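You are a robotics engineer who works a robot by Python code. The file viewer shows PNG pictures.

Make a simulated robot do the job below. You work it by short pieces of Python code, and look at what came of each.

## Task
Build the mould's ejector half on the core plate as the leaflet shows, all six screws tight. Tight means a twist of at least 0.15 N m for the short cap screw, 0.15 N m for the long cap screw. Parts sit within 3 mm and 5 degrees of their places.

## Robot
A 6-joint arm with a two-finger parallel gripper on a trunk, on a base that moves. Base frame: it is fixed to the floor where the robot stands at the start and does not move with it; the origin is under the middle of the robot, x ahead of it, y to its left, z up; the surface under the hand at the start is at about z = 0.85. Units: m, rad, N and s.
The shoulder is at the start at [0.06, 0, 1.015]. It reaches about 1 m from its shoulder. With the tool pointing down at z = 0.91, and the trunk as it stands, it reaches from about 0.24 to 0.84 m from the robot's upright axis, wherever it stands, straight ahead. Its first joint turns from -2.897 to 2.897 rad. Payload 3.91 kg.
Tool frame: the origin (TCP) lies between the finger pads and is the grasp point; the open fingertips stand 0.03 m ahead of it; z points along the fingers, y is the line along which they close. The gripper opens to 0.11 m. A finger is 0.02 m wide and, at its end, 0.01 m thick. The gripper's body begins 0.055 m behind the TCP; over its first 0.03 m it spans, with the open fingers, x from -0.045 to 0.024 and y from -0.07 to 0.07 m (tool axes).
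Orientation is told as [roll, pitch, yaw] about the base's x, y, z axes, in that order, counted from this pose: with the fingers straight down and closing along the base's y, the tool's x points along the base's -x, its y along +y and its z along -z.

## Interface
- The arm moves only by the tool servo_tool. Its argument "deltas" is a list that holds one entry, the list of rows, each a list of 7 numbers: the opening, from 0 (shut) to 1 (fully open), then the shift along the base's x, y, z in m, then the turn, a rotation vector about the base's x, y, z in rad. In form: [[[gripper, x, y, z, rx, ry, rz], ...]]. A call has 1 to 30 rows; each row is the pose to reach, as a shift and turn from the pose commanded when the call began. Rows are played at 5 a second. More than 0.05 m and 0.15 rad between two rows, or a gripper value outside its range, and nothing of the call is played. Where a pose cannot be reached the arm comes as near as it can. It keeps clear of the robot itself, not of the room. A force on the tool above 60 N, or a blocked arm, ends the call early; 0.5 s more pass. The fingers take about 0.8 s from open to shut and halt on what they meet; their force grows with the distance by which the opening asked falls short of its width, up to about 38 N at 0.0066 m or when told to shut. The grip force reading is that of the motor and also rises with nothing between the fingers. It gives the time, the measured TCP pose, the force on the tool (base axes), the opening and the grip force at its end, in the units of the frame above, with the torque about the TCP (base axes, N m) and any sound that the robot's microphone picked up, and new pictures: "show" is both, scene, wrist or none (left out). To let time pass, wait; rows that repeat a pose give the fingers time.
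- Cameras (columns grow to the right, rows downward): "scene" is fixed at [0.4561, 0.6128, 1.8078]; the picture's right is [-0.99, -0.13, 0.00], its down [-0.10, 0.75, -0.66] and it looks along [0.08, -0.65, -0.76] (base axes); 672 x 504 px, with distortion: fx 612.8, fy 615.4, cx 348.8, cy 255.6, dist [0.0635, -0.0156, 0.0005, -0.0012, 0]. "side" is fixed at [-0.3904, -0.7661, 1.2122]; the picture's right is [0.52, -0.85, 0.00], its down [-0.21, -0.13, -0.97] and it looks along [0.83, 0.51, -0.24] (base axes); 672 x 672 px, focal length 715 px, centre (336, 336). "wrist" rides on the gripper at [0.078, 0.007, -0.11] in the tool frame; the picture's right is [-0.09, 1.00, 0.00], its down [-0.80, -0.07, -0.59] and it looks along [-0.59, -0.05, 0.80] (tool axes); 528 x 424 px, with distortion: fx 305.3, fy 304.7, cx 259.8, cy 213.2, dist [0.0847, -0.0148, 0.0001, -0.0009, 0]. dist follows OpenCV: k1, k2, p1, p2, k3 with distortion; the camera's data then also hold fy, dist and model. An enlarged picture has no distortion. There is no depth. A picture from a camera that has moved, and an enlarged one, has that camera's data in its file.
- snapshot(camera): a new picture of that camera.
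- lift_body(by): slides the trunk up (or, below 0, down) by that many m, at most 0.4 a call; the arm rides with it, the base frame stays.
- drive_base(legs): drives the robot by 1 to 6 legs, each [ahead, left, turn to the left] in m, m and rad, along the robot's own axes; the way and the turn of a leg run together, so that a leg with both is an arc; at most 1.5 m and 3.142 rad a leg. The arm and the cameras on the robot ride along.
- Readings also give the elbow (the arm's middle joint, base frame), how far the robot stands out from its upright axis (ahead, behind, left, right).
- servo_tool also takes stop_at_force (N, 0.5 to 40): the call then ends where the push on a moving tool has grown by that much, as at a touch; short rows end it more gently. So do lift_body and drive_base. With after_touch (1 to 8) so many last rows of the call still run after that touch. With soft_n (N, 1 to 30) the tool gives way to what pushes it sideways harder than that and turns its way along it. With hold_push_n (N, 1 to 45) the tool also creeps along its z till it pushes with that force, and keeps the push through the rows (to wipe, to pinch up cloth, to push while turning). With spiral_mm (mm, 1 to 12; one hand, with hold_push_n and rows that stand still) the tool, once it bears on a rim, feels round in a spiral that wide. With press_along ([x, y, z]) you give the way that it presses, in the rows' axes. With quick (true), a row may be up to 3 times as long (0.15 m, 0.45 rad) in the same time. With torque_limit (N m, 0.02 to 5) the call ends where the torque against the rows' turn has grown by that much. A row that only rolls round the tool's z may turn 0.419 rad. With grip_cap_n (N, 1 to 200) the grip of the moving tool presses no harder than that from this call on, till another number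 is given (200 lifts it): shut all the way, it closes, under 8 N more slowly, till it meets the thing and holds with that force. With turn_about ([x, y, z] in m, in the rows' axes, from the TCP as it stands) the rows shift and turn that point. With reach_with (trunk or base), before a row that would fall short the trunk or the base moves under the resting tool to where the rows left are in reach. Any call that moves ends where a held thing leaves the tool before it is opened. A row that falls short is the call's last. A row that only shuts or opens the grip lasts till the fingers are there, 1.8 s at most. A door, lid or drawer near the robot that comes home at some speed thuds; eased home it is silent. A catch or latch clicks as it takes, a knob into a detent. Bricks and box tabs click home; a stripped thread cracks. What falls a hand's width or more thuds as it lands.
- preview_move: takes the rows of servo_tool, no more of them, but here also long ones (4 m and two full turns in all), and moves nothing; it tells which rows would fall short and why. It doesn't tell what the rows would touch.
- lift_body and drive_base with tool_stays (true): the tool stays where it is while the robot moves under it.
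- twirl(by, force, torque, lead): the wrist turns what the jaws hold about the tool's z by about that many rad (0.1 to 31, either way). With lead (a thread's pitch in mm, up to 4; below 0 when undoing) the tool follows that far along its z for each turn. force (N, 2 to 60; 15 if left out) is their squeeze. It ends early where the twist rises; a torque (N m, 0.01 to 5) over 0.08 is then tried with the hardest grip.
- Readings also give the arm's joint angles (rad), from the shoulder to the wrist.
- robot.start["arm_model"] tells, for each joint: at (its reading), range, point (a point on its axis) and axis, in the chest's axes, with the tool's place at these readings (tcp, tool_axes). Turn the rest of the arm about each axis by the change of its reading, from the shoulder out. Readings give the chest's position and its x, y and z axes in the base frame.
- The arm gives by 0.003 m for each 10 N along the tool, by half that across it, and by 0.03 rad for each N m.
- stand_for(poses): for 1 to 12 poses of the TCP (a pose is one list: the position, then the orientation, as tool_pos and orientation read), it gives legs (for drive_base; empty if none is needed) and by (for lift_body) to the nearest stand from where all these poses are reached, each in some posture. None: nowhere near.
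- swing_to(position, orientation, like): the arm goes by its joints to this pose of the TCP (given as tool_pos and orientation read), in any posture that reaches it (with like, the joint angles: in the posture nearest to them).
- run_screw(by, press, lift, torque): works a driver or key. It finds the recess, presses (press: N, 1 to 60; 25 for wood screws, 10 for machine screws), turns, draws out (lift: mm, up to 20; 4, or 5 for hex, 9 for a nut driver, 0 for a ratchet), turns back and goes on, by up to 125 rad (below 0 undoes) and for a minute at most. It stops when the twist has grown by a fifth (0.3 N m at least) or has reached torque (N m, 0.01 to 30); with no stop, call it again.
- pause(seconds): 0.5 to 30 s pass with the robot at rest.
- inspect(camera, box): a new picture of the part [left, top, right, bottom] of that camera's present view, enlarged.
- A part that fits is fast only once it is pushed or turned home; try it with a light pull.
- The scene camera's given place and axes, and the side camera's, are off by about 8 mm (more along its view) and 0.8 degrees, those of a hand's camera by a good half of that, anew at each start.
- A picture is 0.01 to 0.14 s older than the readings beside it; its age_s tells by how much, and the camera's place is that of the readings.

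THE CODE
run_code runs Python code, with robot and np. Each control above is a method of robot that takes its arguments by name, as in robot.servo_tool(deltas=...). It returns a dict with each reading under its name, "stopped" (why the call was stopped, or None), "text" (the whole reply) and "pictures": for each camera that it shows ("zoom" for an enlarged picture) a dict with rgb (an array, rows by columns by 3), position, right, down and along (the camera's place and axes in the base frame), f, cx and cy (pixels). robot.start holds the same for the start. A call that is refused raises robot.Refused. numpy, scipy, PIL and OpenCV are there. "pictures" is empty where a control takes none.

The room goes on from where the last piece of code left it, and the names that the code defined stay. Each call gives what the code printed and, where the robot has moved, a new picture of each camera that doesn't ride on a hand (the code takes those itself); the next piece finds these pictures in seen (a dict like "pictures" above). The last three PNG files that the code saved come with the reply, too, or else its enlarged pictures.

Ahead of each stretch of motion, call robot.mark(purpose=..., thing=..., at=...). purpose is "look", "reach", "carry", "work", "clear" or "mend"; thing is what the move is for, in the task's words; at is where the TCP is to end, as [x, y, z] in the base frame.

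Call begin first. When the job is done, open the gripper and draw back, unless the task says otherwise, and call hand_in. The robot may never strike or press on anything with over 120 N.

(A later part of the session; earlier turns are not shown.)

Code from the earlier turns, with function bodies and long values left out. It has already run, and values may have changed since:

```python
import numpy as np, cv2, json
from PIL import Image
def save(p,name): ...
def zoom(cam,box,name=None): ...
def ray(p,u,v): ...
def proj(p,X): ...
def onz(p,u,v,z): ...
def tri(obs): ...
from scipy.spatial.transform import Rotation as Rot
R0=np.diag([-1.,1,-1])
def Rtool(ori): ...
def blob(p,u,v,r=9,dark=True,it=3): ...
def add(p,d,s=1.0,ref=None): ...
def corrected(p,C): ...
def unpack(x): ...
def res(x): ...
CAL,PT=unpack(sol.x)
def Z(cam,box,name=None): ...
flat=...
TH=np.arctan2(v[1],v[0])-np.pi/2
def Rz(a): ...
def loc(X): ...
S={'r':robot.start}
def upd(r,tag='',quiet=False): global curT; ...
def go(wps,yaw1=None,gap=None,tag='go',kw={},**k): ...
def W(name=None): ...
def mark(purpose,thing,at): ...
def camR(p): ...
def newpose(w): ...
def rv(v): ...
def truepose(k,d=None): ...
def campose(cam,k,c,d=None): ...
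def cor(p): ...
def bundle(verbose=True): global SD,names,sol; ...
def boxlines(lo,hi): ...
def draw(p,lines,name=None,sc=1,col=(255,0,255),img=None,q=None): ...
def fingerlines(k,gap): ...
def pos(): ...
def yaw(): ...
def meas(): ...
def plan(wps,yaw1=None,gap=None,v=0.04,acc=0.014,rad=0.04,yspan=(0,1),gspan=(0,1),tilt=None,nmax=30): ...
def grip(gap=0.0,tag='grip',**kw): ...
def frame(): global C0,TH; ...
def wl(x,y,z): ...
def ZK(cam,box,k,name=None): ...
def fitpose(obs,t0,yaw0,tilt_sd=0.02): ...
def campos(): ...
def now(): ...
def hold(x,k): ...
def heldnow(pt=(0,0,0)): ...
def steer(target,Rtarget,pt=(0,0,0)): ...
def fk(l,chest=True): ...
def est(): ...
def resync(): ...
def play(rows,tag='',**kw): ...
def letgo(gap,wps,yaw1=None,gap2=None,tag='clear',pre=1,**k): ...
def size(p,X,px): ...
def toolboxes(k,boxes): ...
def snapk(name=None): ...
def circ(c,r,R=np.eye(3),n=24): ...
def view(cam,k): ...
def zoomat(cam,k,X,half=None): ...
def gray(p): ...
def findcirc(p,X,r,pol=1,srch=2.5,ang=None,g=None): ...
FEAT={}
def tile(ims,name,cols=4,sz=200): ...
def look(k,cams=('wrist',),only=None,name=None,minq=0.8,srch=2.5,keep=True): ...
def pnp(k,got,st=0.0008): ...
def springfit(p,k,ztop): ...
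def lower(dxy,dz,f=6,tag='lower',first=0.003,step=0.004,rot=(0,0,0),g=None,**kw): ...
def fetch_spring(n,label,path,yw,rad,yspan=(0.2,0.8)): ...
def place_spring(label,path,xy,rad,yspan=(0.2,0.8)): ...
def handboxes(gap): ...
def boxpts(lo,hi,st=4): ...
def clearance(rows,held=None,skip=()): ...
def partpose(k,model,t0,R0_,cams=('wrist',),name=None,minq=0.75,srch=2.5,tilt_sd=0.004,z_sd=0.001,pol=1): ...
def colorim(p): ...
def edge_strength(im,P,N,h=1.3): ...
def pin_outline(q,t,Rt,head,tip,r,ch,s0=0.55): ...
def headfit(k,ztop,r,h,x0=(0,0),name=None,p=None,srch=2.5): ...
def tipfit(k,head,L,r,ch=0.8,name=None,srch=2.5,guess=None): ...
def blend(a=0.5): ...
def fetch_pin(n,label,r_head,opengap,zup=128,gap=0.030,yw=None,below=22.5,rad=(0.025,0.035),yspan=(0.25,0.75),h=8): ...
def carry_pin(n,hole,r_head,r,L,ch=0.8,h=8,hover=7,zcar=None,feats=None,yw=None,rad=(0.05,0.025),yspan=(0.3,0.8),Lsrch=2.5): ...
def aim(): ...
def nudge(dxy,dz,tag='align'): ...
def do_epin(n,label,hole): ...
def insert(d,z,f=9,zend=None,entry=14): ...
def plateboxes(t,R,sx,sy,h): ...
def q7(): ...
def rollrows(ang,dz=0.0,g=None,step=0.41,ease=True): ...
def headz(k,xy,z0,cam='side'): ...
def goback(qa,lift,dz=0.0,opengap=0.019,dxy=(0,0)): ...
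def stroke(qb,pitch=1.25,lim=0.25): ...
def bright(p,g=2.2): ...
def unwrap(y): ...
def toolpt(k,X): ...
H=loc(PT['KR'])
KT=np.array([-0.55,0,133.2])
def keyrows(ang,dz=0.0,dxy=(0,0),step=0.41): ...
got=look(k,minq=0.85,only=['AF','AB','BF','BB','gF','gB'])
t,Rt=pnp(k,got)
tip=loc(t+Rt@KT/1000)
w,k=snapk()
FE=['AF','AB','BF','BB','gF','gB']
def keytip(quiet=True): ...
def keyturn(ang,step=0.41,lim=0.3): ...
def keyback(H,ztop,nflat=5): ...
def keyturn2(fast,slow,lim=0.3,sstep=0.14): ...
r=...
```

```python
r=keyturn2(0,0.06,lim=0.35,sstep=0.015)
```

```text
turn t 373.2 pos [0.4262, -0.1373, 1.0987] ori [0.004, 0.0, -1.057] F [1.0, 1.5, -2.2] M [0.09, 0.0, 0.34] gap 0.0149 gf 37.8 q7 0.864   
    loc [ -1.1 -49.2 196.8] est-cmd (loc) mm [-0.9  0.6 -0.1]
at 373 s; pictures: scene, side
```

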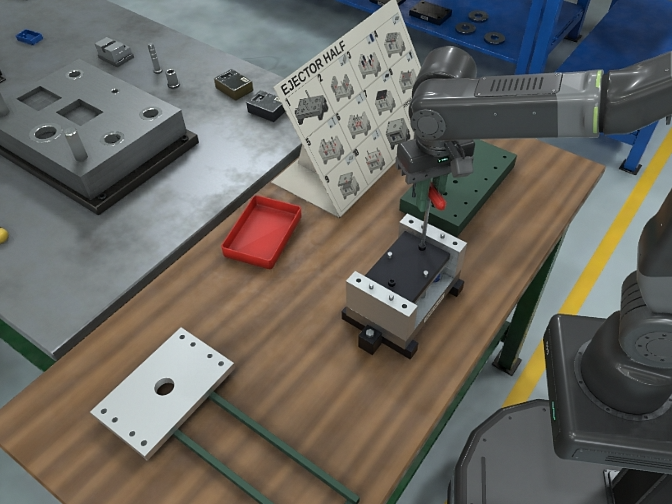

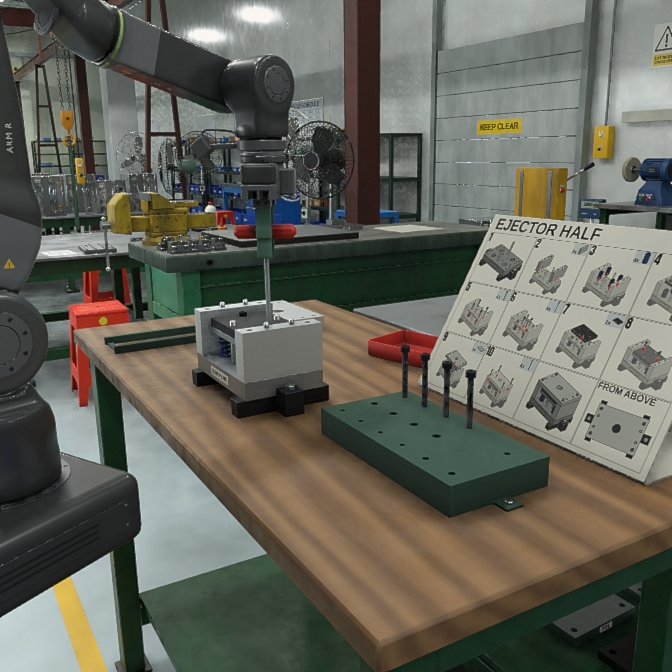

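```python
tip=keytip(); k=S['k']
def rectify(p,X,half=7,n=280):
    g=np.linspace(-half,half,n); xx,yy=np.meshgrid(g,-g); P=X+np.stack([xx,yy,0*xx],-1).reshape(-1,3)@Rz(TH).T/1000
    uv=proj(cor(p),P).reshape(n,n,2).astype(np.float32); im=cv2.remap(np.asarray(p['rgb']).astype(np.uint8),uv[...,0],uv[...,1],cv2.INTER_CUBIC).astype(float)
    return np.clip(im*(170/max(np.percentile(im[n//4:3*n//4,n//4:3*n//4],90),1)),0,255).astype(np.uint8)
XL=wl(0.1,49.9,69.2); ims=[]
for cam in('wrist','scene'):
    p=zoomat(cam,k,XL,44 if cam=='wrist' else 56)
    if p is not None: ims.append(cv2.resize(rectify(p,XL),None,fx=1.6,fy=1.6))
Image.fromarray(np.hstack(ims)).save('a.png'); W('b.png')
zs=ZK('side',[215,235,327,347],k); Image.fromarray(cv2.resize(np.asarray(zs['rgb'])[200:400,260:380].astype(np.uint8),None,fx=4,fy=4,interpolation=cv2.INTER_CUBIC)).save('c.png')
v=loc(cor(zs)['position'])-tip; print('view angle in tool-handle frame',np.degrees(np.arctan2(v[1],v[0])-(S['r']['orientation'][2]-TH))%60)
```

```text
key tip [ -0.16 -49.82  64.1 ] 4
view angle in tool-handle frame 37.897120649340835
at 373 s; pictures: a.png, b.png, c.png
```

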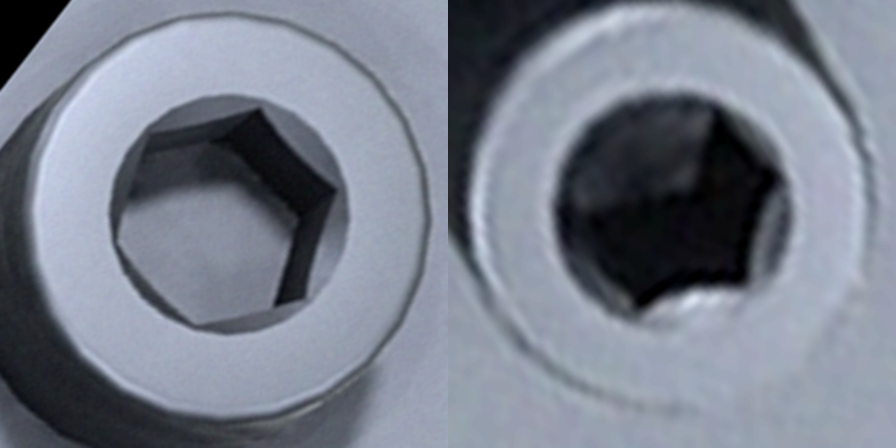

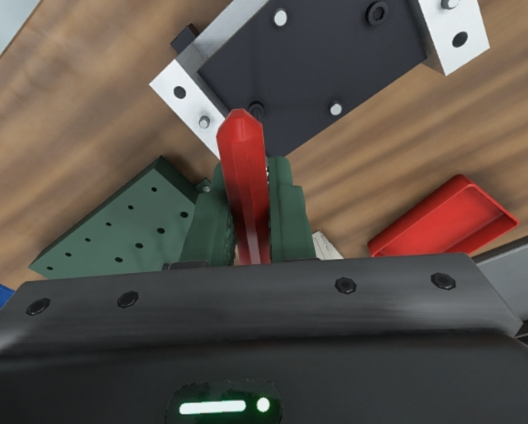

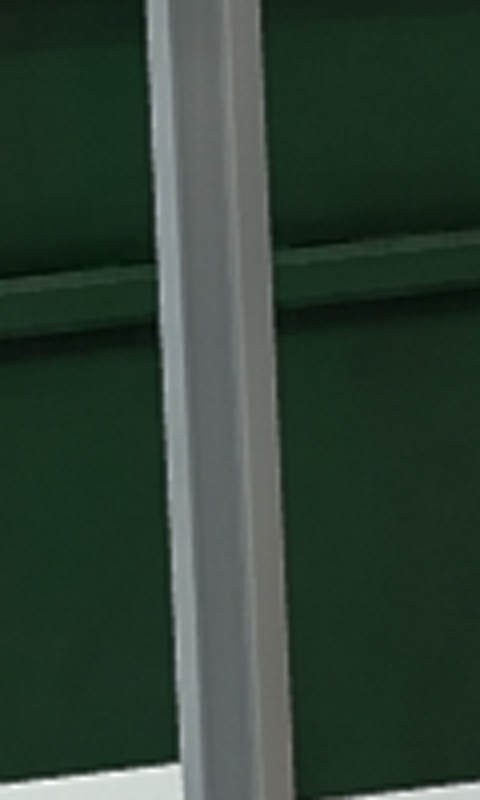

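```python
def keymove(H,ztop,yw,label,zover=14,rad=0.008):
    """ease off, draw out, and bring the tip to 3 mm above the next head"""
    ax=S['Rc'][:,2]; c=loc(pos()); yw=unwrap(yw); off=Rz(yw-TH)@R0@np.array([KT[0],KT[1],0])
    mark('work',label,wl(H[0],H[1],ztop+KT[2]-5))
    pre=[0,0,0,0,*(ax*-0.05)]; Rc0=S['Rc'].copy(); S['Rc']=rv(pre[4:])@Rc0
    zc=max(c[2]+5,ztop+KT[2])+zover
    rows=plan([wl(c[0],c[1],zc),wl(H[0]-off[0],H[1]-off[1],zc),wl(H[0]-off[0],H[1]-off[1],ztop+KT[2]+3.5)],yw,rad=rad,yspan=(0.17,0.85),v=0.03,acc=0.007,nmax=29)
    S['Rc']=Rc0
    for r_ in rows: r_[4:]=Rot.from_matrix(rv(r_[4:])@rv(pre[4:])).as_rotvec()
    play(np.vstack([pre,rows]),'key over')
def keyenter(H,ztop):
    tip=keytip()
    r=lower((H[:2]-tip[:2])*0.8,tip[2]-ztop+6,f=6,first=0.001,step=0.003,tag='enter')
    depth=ztop-(loc(est())[2]-KT[2]); print('   depth',depth); return depth
HL=np.array([0.2,50.15,61.2])
keymove(HL,69.2,TH+np.radians(13.3),'first short cap screw')
dep=keyenter(HL,69.2)
if dep>3: r=keyturn2(0,0.4,lim=0.35,sstep=0.025)
zs=ZK('side',[200,235,312,347],S['k'],'a.png')
```

```text
key over t 376.5 pos [0.4735, -0.0485, 1.1077] ori [0.002, 0.0, -0.255] F [0.0, -0.6, -0.5] M [0.0, 0.01, -0.02] gap 0.0149 gf 37.4 q7 0.293   
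    loc [ -1.4  51.4 205.2] est-cmd (loc) mm [-1.   1.4 -0.7]
   key tip [-0.29 51.56 72.45] 4
enter t 377.7 pos [0.4734, -0.0505, 1.0986] ori [0.004, -0.002, -0.255] F [0.4, 0.0, -0.5] M [0.06, -0.02, 0.02] gap 0.0149 gf 37.9 q7 0.288   
    loc [ -0.7  49.6 196.7] est-cmd (loc) mm [-0.7  0.7  0.1]
   depth 5.6714231808272615
turn t 379.8 pos [0.4734, -0.0504, 1.0985] ori [0.004, 0.0, -0.415] F [0.1, -0.1, -0.8] M [0.02, -0.06, 0.0] gap 0.0149 gf 38.3 q7 0.447 STOP stopped in row 9: the torque grew by the amount asked; the commanded pose is now the measured one 
    loc [ -0.7  49.7 196.6] est-cmd (loc) mm [-0.7  0.6  0. ]
at 380 s; pictures: scene, side, a.png
```

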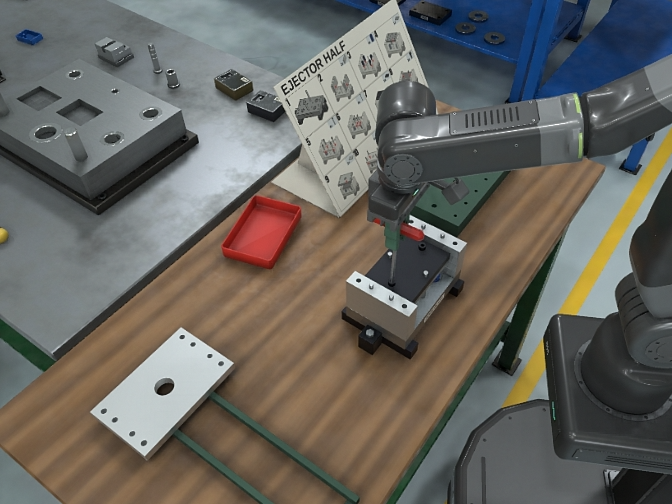

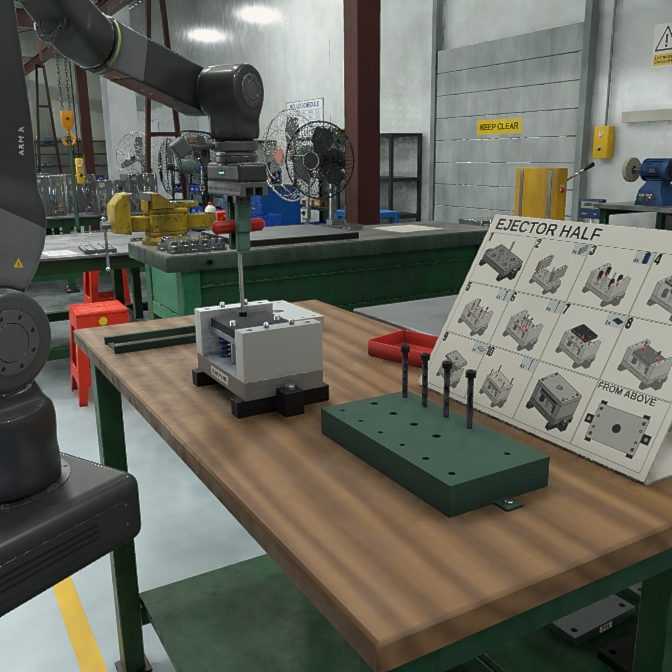

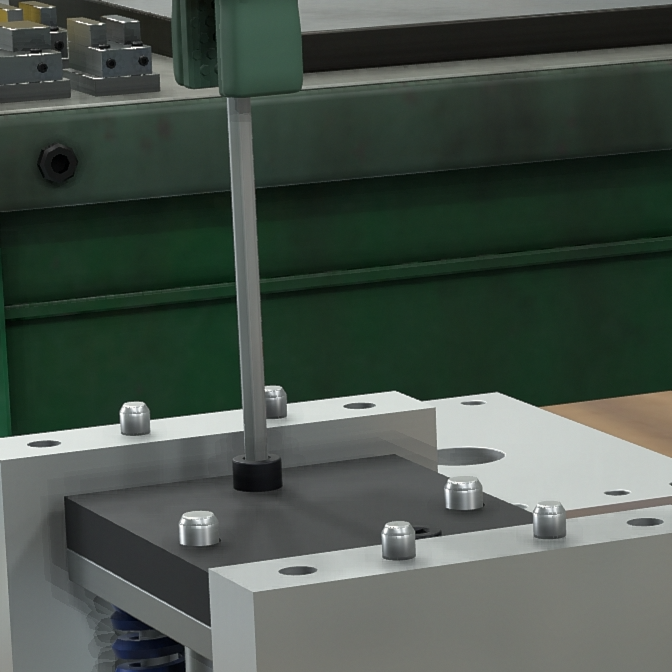

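```python
w,k=snapk(); zr=PT['keyb'][2]; RK_=[]
for n,r_ in [('P%d'%i,5.4) for i in(1,2,3,4)]+[('E%d'%i,3.4) for i in(1,2,3,4)]+[('S1',4.4),('S2',4.4),('keyb',3.8)]:
    PT['r'+n]=np.r_[PT[n][:2],zr]; FEAT['r'+n]=(r_,1); RK_.append('r'+n)
flat.append(RK_+['rk1','rk2'])
got=look(k,('scene','side'),only=RK_,minq=0.7,srch=1.8)
bundle(False); frame(); print([(n,np.round(loc(PT[n]),1).tolist()) for n in RK_])
KH=loc(PT['rkeyb']); c=loc(pos())
mark('carry','hex key',wl(KH[0],KH[1],87))
pre=[0,0,0,0,*(S['Rc'][:,2]*-0.02)]
rows=plan([wl(c[0],c[1],238),wl(KH[0]-0.55,KH[1],238),wl(KH[0]-0.55,KH[1],KH[2]+KT[2]+8)],TH,rad=[0.02,0.05],yspan=(0.1,0.7),acc=0.009)
print(clearance(rows,([-4,-4,30],[4,4,134]),skip=('handle','shaft','black')))
play(rows,'key home')
FE=[n for n in RK_ if n!='rkeyb']; tip=keytip(); k=S['k']; t,Rt=truepose(k)
zs=ZK('side',[455,370,567,482],k); zc=ZK('scene',[415,85,527,175],k)
ax=[(t+Rt@np.array([KT[0],KT[1],30])/1000,t+Rt@KT/1000)]+circ(PT['rkeyb'],3.8)
draw(zs,ax,'b.png',1.3); draw(zc,ax,'c.png',1.3); W('a.png'); print(KH)
```

```text
scene rP1 [ 0.2  -0.59] s 7.3 r 5.45 fr 1.00
   scene rE1 [ 0.26 -0.56] s 7.7 r 3.45 fr 1.00
   scene rE2 [ 0.02 -0.68] s 7.7 r 3.40 fr 1.00
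   scene rE3 [ 0.05 -0.52] s 7.7 r 3.45 fr 1.00
   scene rE4 [ 0.13 -0.45] s 7.7 r 3.40 fr 1.00
   side rP1 [ 0.1  -0.08] s 7.0 r 5.35 fr 1.00
   side rP2 [-0.   -0.18] s 6.9 r 5.35 fr 1.00
   side rP3 [ 0.09 -0.1 ] s 6.6 r 5.35 fr 1.00
   side rP4 [-0.02 -0.39] s 6.7 r 5.40 fr 1.00
   side rE1 [ 0.08 -0.09] s 7.0 r 3.35 fr 1.00
   side rE2 [ 0.37 -0.13] s 6.8 r 3.35 fr 1.00
   side rE3 [ 0.15 -0.15] s 7.0 r 3.40 fr 1.00
   side rE4 [ 0.09 -0.12] s 7.0 r 3.40 fr 1.00
   side rS1 [-0.02 -0.15] s 6.9 r 4.10 fr 1.00
   side rS2 [ 0.22 -0.01] s 6.9 r 4.10 fr 1.00
   side rkeyb [-0.4 -0.3] s 6.8 r 3.70 fr 1.00
[('rP1', [69.9, -227.6, -16.0]), ('rP2', [69.9, -272.4, -16.2]), ('rP3', [69.9, -317.3, -16.2]), ('rP4', [69.5, -363.0, -16.2]), ('rE1', [19.8, -227.5, -16.0]), ('rE2', [19.8, -272.5, -16.0]), ('rE3', [19.8, -317.5, -16.0]), ('rE4', [19.8, -362.5, -16.0]), ('rS1', [19.9, -407.4, -16.2]), ('rS2', [19.8, -452.1, -16.2]), ('rkeyb', [104.9, -445.6, -16.2])]
{'spacerB': (np.float64(16.9), 0), 'dowels': (np.float64(24.0), 5)}
key home t 384.9 pos [0.3327, -0.5361, 1.0289] ori [-0.004, -0.001, -0.488] F [-0.7, -0.7, -0.4] M [0.03, 0.01, 0.0] gap 0.0149 gf 38.3 q7 -0.503   
    loc [ 104.6 -445.2  126.9] est-cmd (loc) mm [0.2 0.4 1.8]
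   key tip [ 105.43 -446.55   -5.91] 3
[ 104.9177 -445.6187  -16.1872]
at 385 s; pictures: scene, side, b.png, c.png, a.png
```

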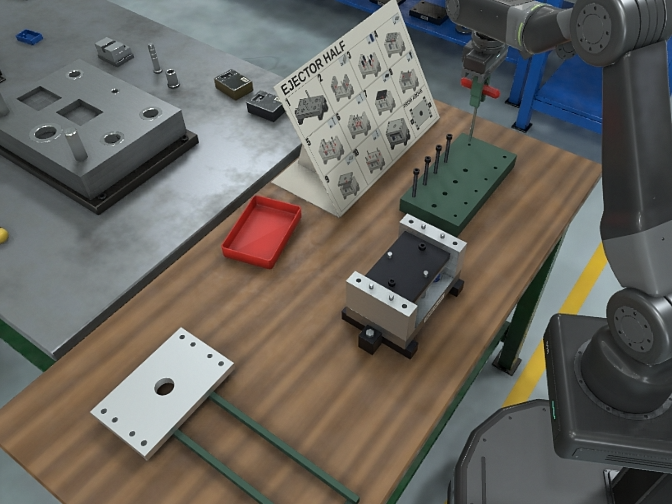

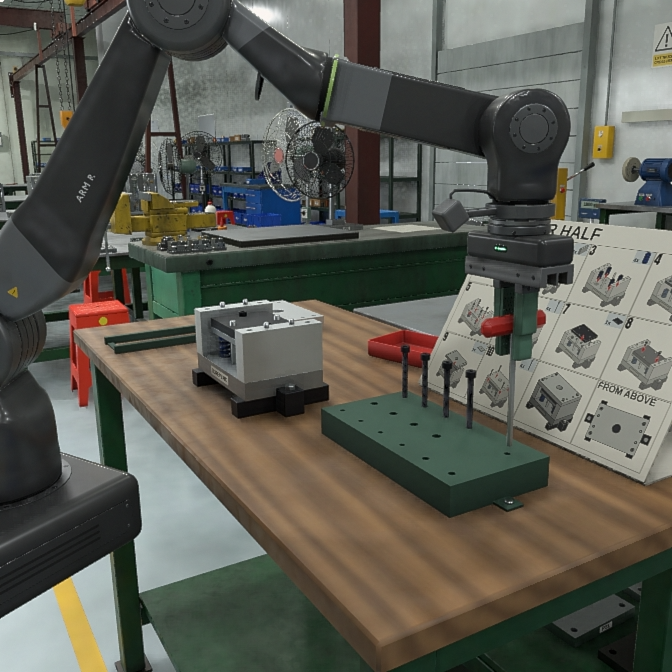

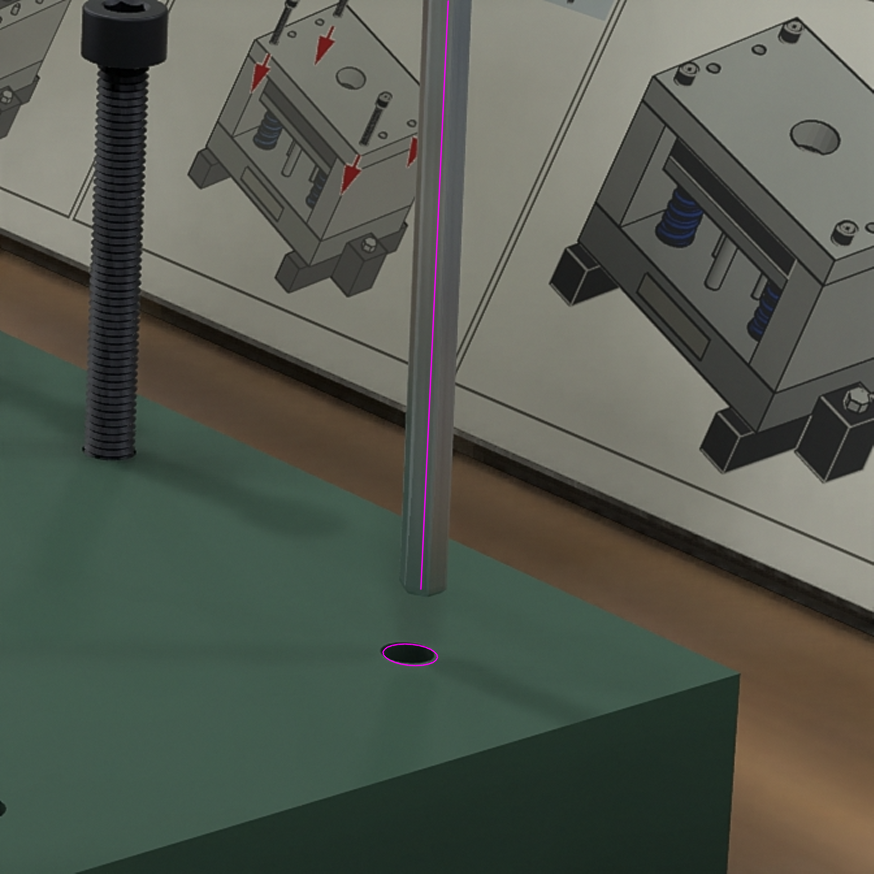

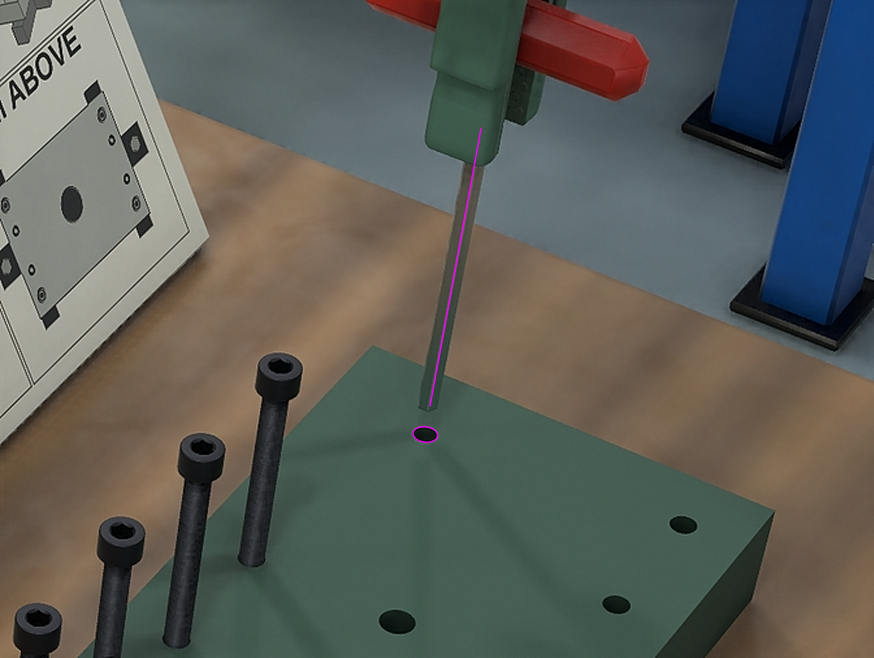

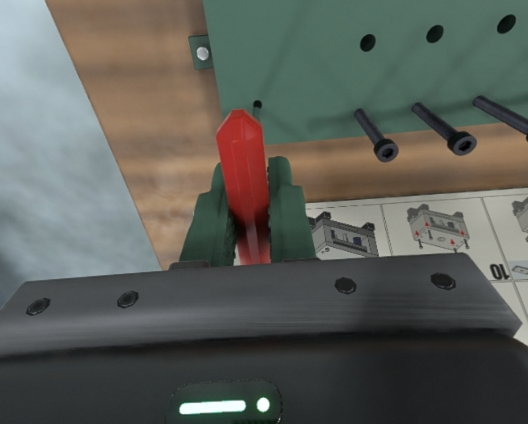

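```python
r=lower((-0.8,1.0),42,f=6,step=0.005)
```

```text
lower t 387.5 pos [0.3322, -0.5366, 0.9884] ori [-0.004, 0.001, -0.488] F [-0.4, 0.4, 0.5] M [0.0, 0.05, -0.02] gap 0.0149 gf 38.2 q7 -0.501 STOP stopped in row 9: the force on the tool changed by as much as was asked; the commanded pose now lies on the row's line, as far along as the tool got 
    loc [ 104.  -445.    86.5] est-cmd (loc) mm [ 0.5 -0.4  3.5]
at 388 s; pictures: scene, side
```

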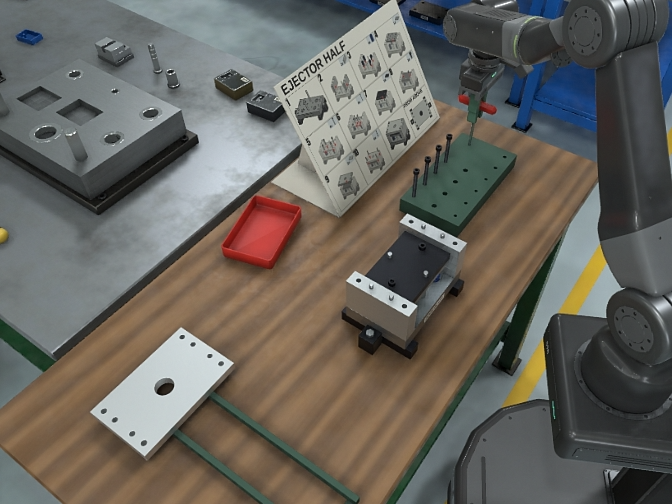

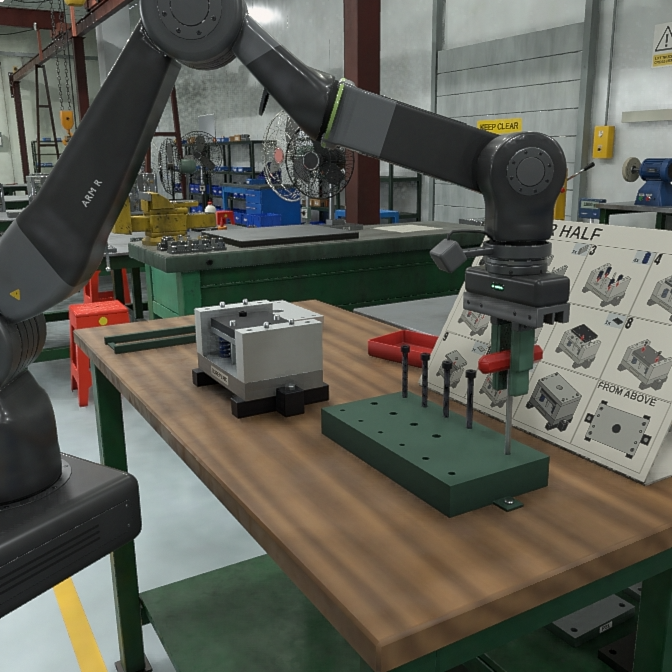

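```python
YP=TH+np.pi/2
Tc=np.mean([PT[n] for n in('t1','t2','t3','t5','t6','t7','t8')],0); tc=loc(PT['tC']); print(tc,[np.round(loc(PT[n])-tc,1).tolist() for n in('t1','t2','t3','t5','t6','t7','t8','tFR','tBR')])
c=loc(pos()); mark('clear','hex key',wl(c[0],c[1],150)); grip(0.036,'open')
mark('reach','top plate',wl(tc[0]-37.75,tc[1],-11)); S['last']='top plate'
rows=plan([wl(c[0],c[1],165),wl(tc[0]-37.75,tc[1],90),wl(tc[0]-37.75,tc[1],25)],YP,0.066,rad=[0.03,0.05],gspan=(0.3,0.7),yspan=(0.12,0.85),v=0.045)
print(len(rows),clearance(rows,skip=('black',))); print(robot.preview_move(deltas=[np.vstack([rows,rows[-1]-[0,0,0,0.036,0,0,0]])[-30:].tolist()])['text'])
play(rows,'toT')
w,k=snapk('a.png'); FEAT['tC']=(16,1); got=look(k,only=['tC'],minq=0.5,name='b.png'); t,Rt=pnp(k,got); FEAT.pop('tC')
_=draw(w,circ(PT['tC'],16)+plateboxes(PT['tC'],Rz(TH),63,98,17),'c.png',2)
```

```text
[220.2501 389.8422 -19.2809] [[45.9, -84.6, -0.0], [19.8, -84.5, -0.0], [-20.2, -84.5, -0.0], [46.0, 84.6, -0.0], [19.8, 84.6, -0.0], [-20.1, 84.6, -0.0], [-46.1, 84.5, 0.0], [-63.0, -97.9, -0.1], [62.6, -98.2, -0.0]]
open t 388.9 pos [0.3321, -0.5368, 0.9886] ori [-0.004, 0.001, -0.488] F [-0.3, -0.7, -1.0] M [-0.01, -0.03, -0.01] gap 0.0358 gf 0.0 q7 -0.503   
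    loc [ 104.1 -445.1   86.6] est-cmd (loc) mm [ 0.1 -0.1  0.1]
    ['mean force: [-0.2, 0.12, -0.22]']
24 {'handle': (np.float64(5.6), 2), 'shaft': (np.float64(13.0), 0)}
every row is in reach
toT t 394.8 pos [0.7943, 0.165, 0.9298] ori [0.005, -0.003, 1.079] F [-0.2, 0.2, 0.0] M [0.05, -0.02, 0.01] gap 0.066 gf 0.1 q7 -0.777   
    loc [181.9 390.3  27.5] est-cmd (loc) mm [-0.6  0.5  2.5]
   wrist tC [-0.15  0.72] s 6.2 r 16.10 fr 0.81
  tcp by sight [181.7  389.28  27.26] by readings [181.93 390.3   27.52] res [ 0.1 -0.2]
at 395 s; pictures: scene, side, a.png, b.png, c.png
```

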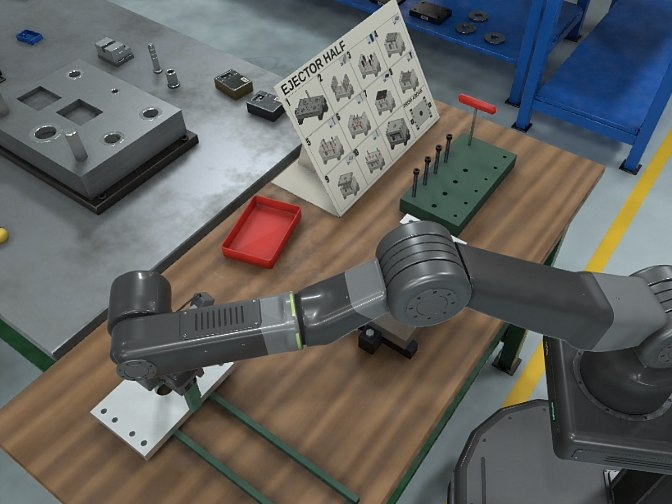

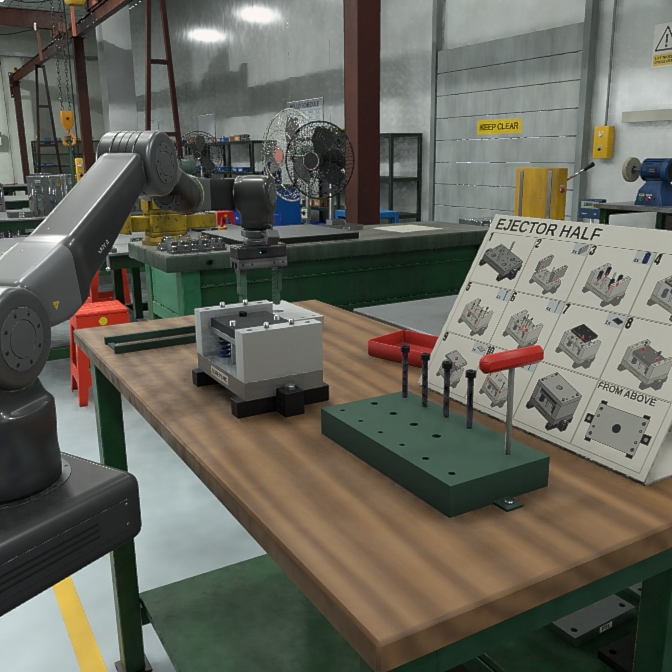

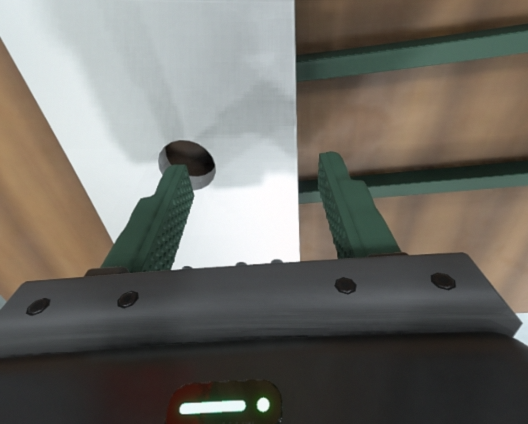

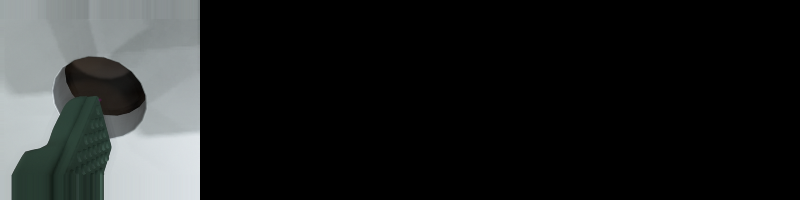

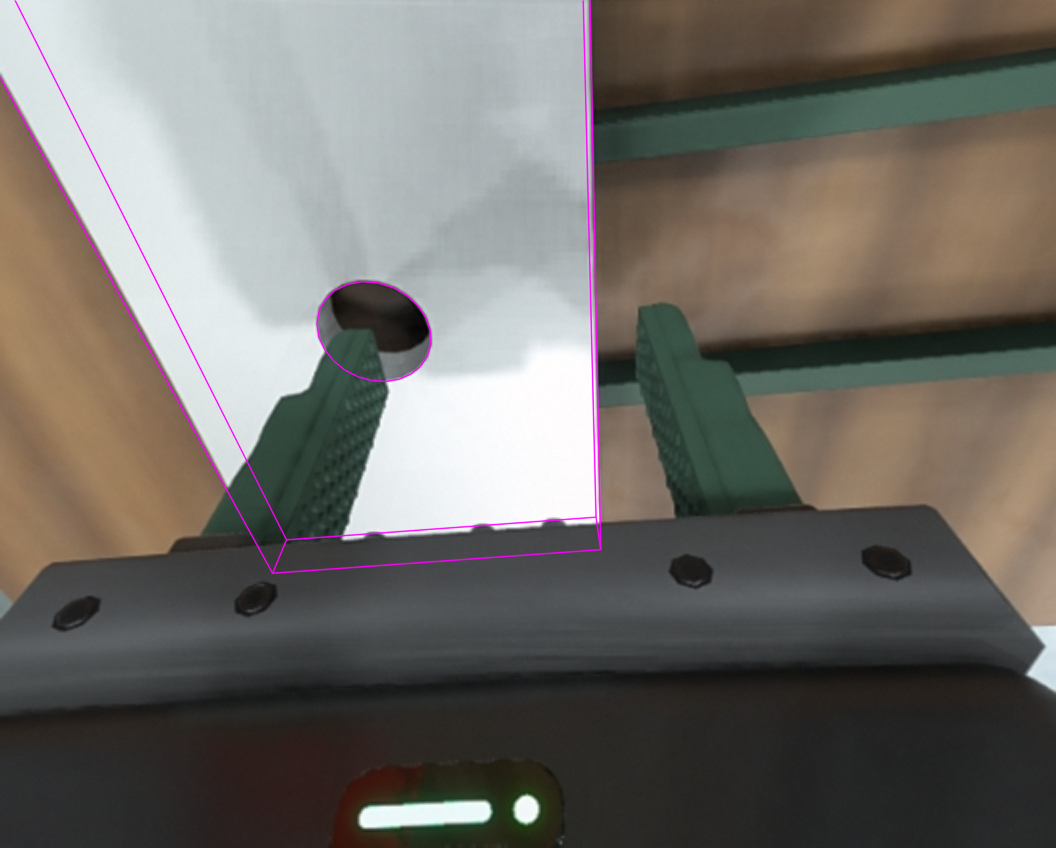

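```python
c=loc(pos())
go([wl(c[0]+0.7,c[1]+0.4,c[2]-38)],v=0.02,acc=0.008,tag='down')
grip()
w,kg=snapk('b.png')
mark('carry','top plate',wl(-37.75,0,97))
c=loc(pos()); go([wl(c[0],c[1],c[2]+14)],v=0.006,acc=0.004,tag='lift')
w,k=snapk('a.png')
MT={str(i):(x,y,4.6) for i,(x,y) in enumerate([(x,y) for y in(-84.6,84.6) for x in(-46,-20,20,46)])}
t,Rt=truepose(k); t0_,R0_=truepose(kg)
tT,RT=partpose(k,MT,PT['tC']+t-t0_,Rz(TH),cams=('scene',),name='c.png',minq=0.8,tilt_sd=0.02,z_sd=0.002)
```

```text
down t 395.9 pos [0.7971, 0.1627, 0.8893] ori [0.008, -0.002, 1.077] F [-0.7, 0.5, -1.3] M [0.0, -0.02, 0.03] gap 0.066 gf 0.1 q7 -0.778   
    loc [184.8 390.3 -12.5] est-cmd (loc) mm [1.6 0.  0.5]
grip t 397.1 pos [0.7967, 0.162, 0.8887] ori [0.008, -0.002, 1.077] F [-1.0, 1.0, 1.0] M [0.12, 0.08, 0.03] gap 0.0469 gf 38.0 q7 -0.778   
    loc [184.4 389.7 -13. ] est-cmd (loc) mm [ 1.2 -0.6 -0. ]
    ['mean force: [-0.12, 0.7, 0.16]']
lift t 398.4 pos [0.7962, 0.1637, 0.903] ori [0.01, -0.002, 1.077] F [-0.1, -0.8, -9.4] M [0.17, 0.36, -0.01] gap 0.0469 gf 37.7 q7 -0.775   
    loc [183.3 390.6   0.7] est-cmd (loc) mm [ 0.1  0.3 -0.3]
   ['scene:4', 'scene:5', 'scene:6', 'scene:7'] [ 0.1  0.1 -0.  -0.1 -0.1  0.   0.1 -0. ]
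   part at [221.67 390.61  -5.33] rot [ 0.0013  0.0034 -0.0015]
at 398 s; pictures: scene, side, b.png, a.png, c.png
```

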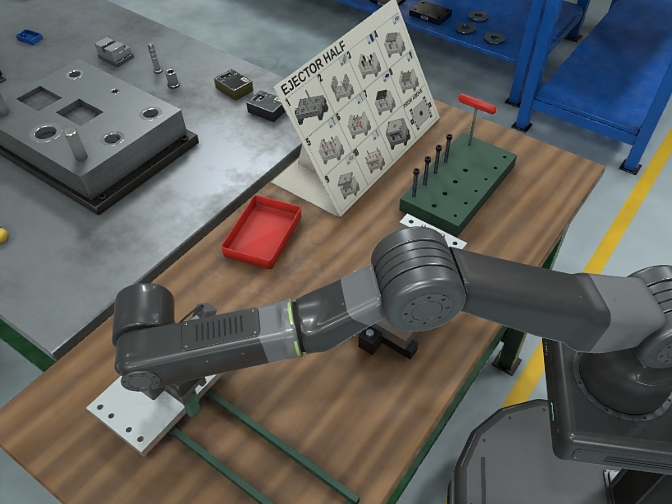

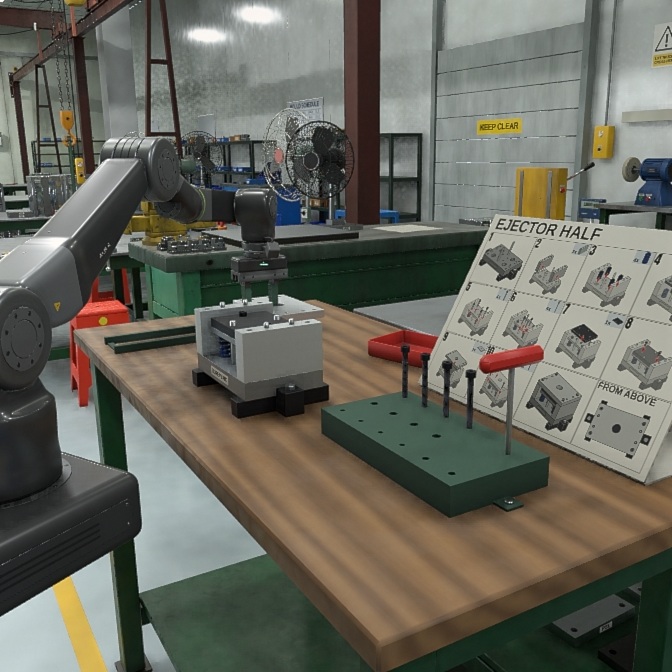

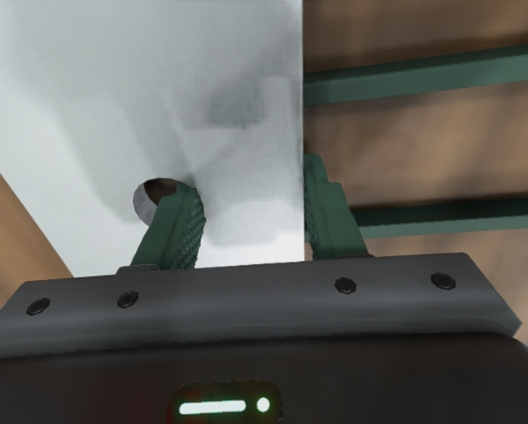

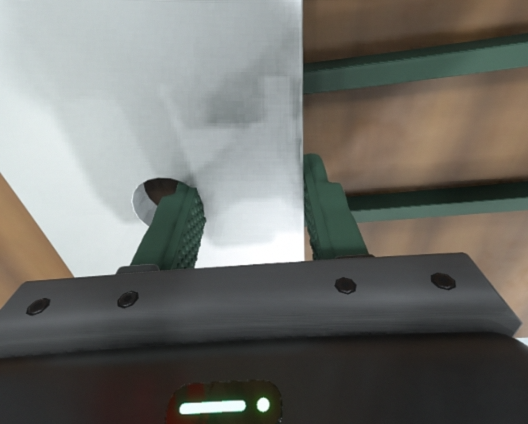

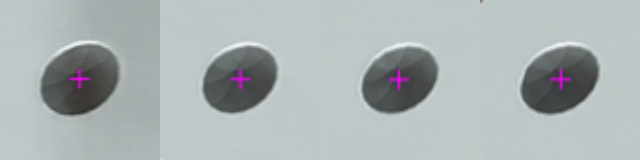

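```python
HELD=(Rt.T@(tT-t),Rt.T@RT); off=loc(tT)-loc(t); print(off); blend(0.5); c=loc(pos())
go([wl(c[0],c[1],130),wl(-off[0],-off[1],128),wl(-off[0],-off[1],87+17-off[2])],rad=[0.08,0.015],v=0.035,acc=0.009,tag='carry')
w,k=snapk('a.png'); t,Rt=truepose(k)
tT,RT=partpose(k,MT,t+Rt@HELD[0],Rt@HELD[1],cams=('scene','side'),name='c.png',minq=0.85,tilt_sd=0.01,z_sd=0.002)
zs=ZK('side',[185,265,345,425],k); _=draw(zs,plateboxes(tT,RT,63,98,17),'b.png',1.5)
print([np.round(loc(PT[n]),2) for n in('AF','AB','BF','BB')])
```

```text
[38.239  -0.2391 -6.11  ]
carry t 403.2 pos [0.4174, -0.0764, 1.0127] ori [0.01, -0.004, 1.077] F [-0.7, -1.0, -10.3] M [0.22, 0.35, 0.0] gap 0.0469 gf 38.0 q7 -1.119   
    loc [-37.2   0.4 110.6] est-cmd (loc) mm [1.  0.1 0.5]
   ['scene:4', 'scene:5', 'scene:6', 'scene:7', 'side:0', 'side:1', 'side:2', 'side:3', 'side:5', 'side:7'] [ 0.3  0.1  0.2  0.3  0.2  0.5  0.1  0.5 -0.3 -0.   0.3  0.  -0.2  0.1  0.2 -0.   0.7 -0.4  0.8 -0.6]
   part at [  1.73  -0.18 104.93] rot [ 0.0029  0.0044 -0.0006]
[array([-46.33, -84.34,  72.18]), array([ 45.6 , -84.85,  72.14]), array([-46.21,  84.74,  72.14]), array([45.79, 84.16, 72.15])]
at 403 s; pictures: scene, side, a.png, c.png, b.png
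```

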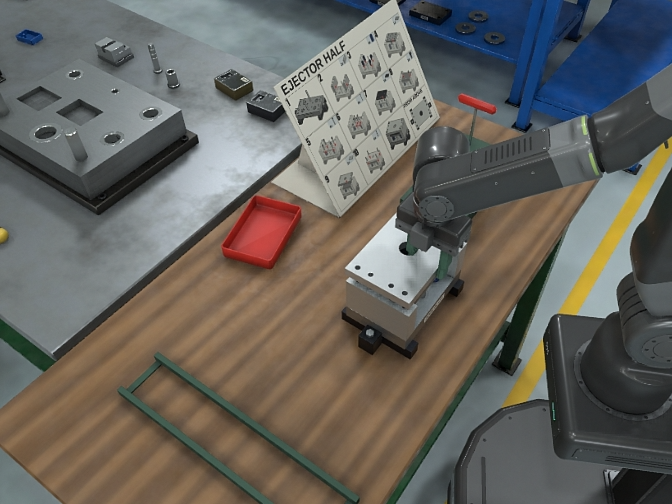

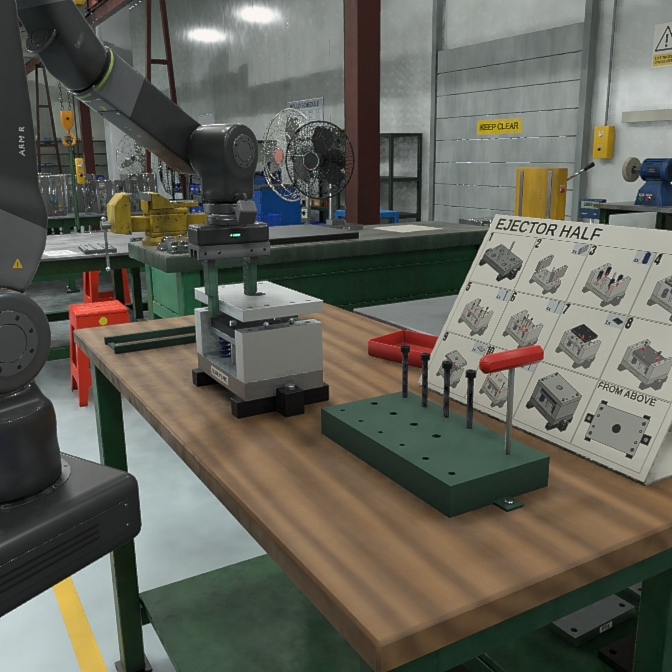

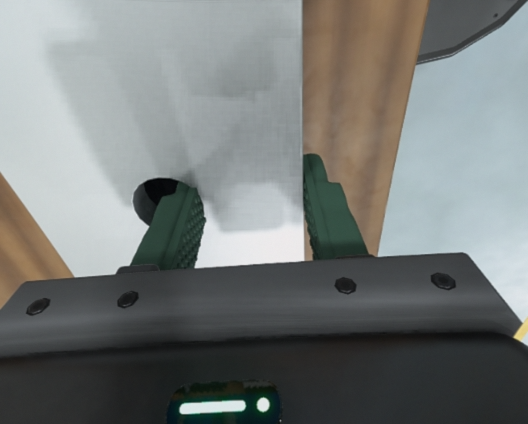

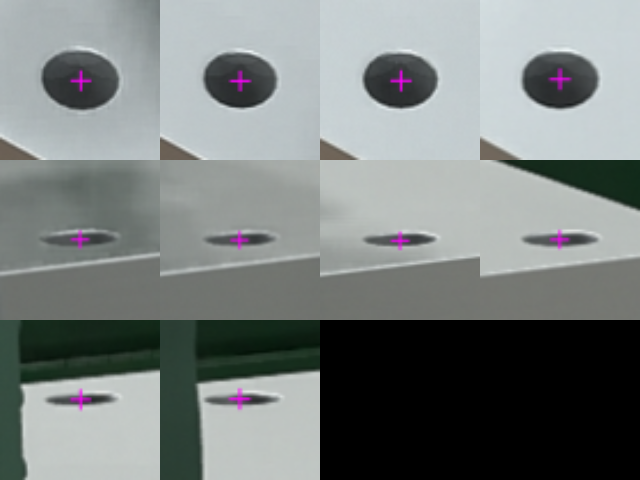

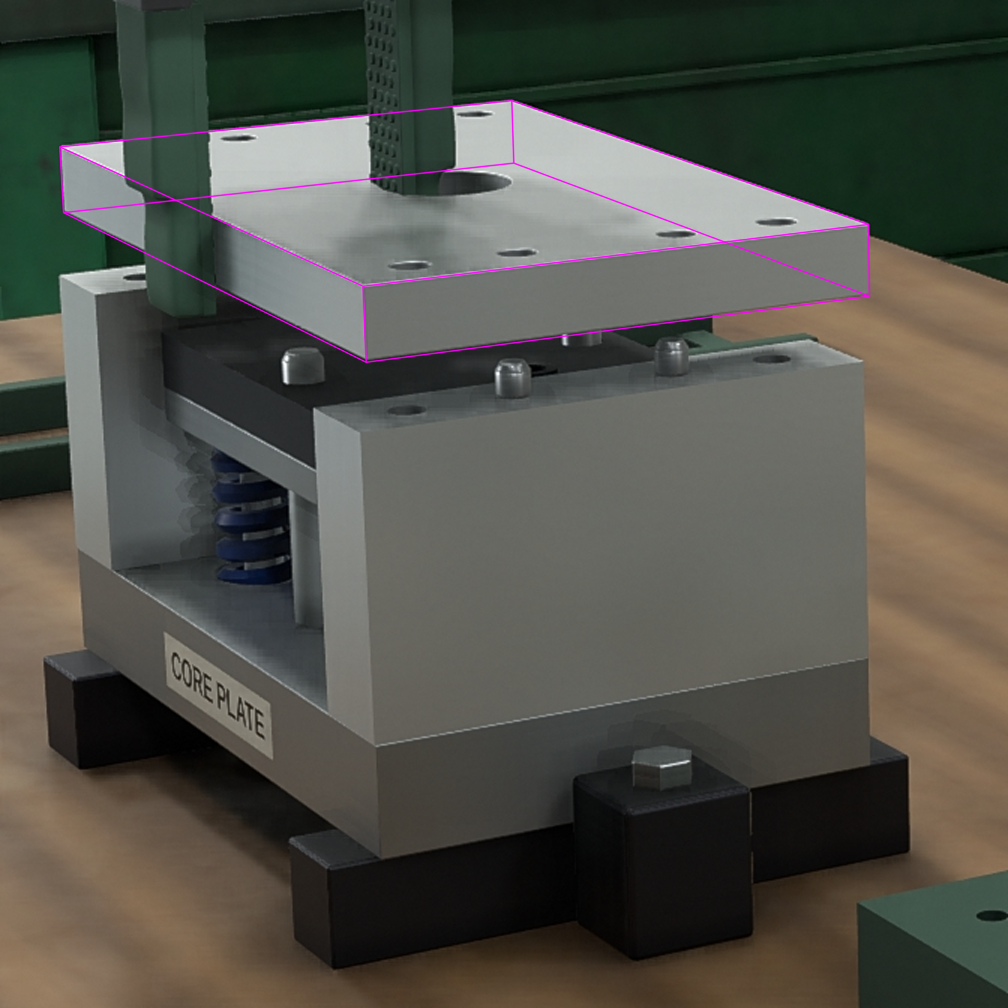

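```python
nudge((-1.8,0.1),5.0)
w,k=snapk(); t,Rt=truepose(k)
tT,RT=partpose(k,MT,t+Rt@HELD[0],Rt@HELD[1],cams=('scene','side'),minq=0.85,tilt_sd=0.01,z_sd=0.002)
d=np.array([-0.29,-0.07])-loc(tT)[:2]; print(d)
if np.abs(d).max()<1.5: r=lower(d*0.7,loc(tT)[2]-89.2+3.5,f=13,first=0.0015,step=0.004)
zs=ZK('side',[185,265,345,425],k,'a.png')
```

```text
align t 404.1 pos [0.4154, -0.0747, 1.0077] ori [0.01, -0.004, 1.077] F [-0.2, 0.1, -9.9] M [0.21, 0.34, -0.01] gap 0.0469 gf 37.2 q7 -1.115   
    loc [-39.7   0.9 105.1] est-cmd (loc) mm [ 0.4  0.5 -0.1]
   ['scene:4', 'scene:5', 'scene:6', 'scene:7', 'side:0', 'side:1', 'side:2', 'side:3', 'side:5', 'side:7'] [ 0.3  0.2  0.2  0.2  0.2  0.4  0.2  0.4  1.5 -0.2 -1.   0.  -0.1  0.2 -0.3 -0.   0.6 -0.3  1.2 -0.6]
   part at [-0.66  0.37 99.2 ] rot [ 0.0032  0.0045 -0.0008]
[ 0.367  -0.4374]
lower t 405.1 pos [0.4155, -0.0755, 0.996] ori [0.003, -0.001, 1.08] F [2.7, -0.4, -1.1] M [0.46, 0.19, -0.06] gap 0.0469 gf 37.9 q7 -1.114   
    loc [-39.5   0.4  93.9] est-cmd (loc) mm [0.3 0.3 2.3]
at 405 s; pictures: scene, side, a.png
```

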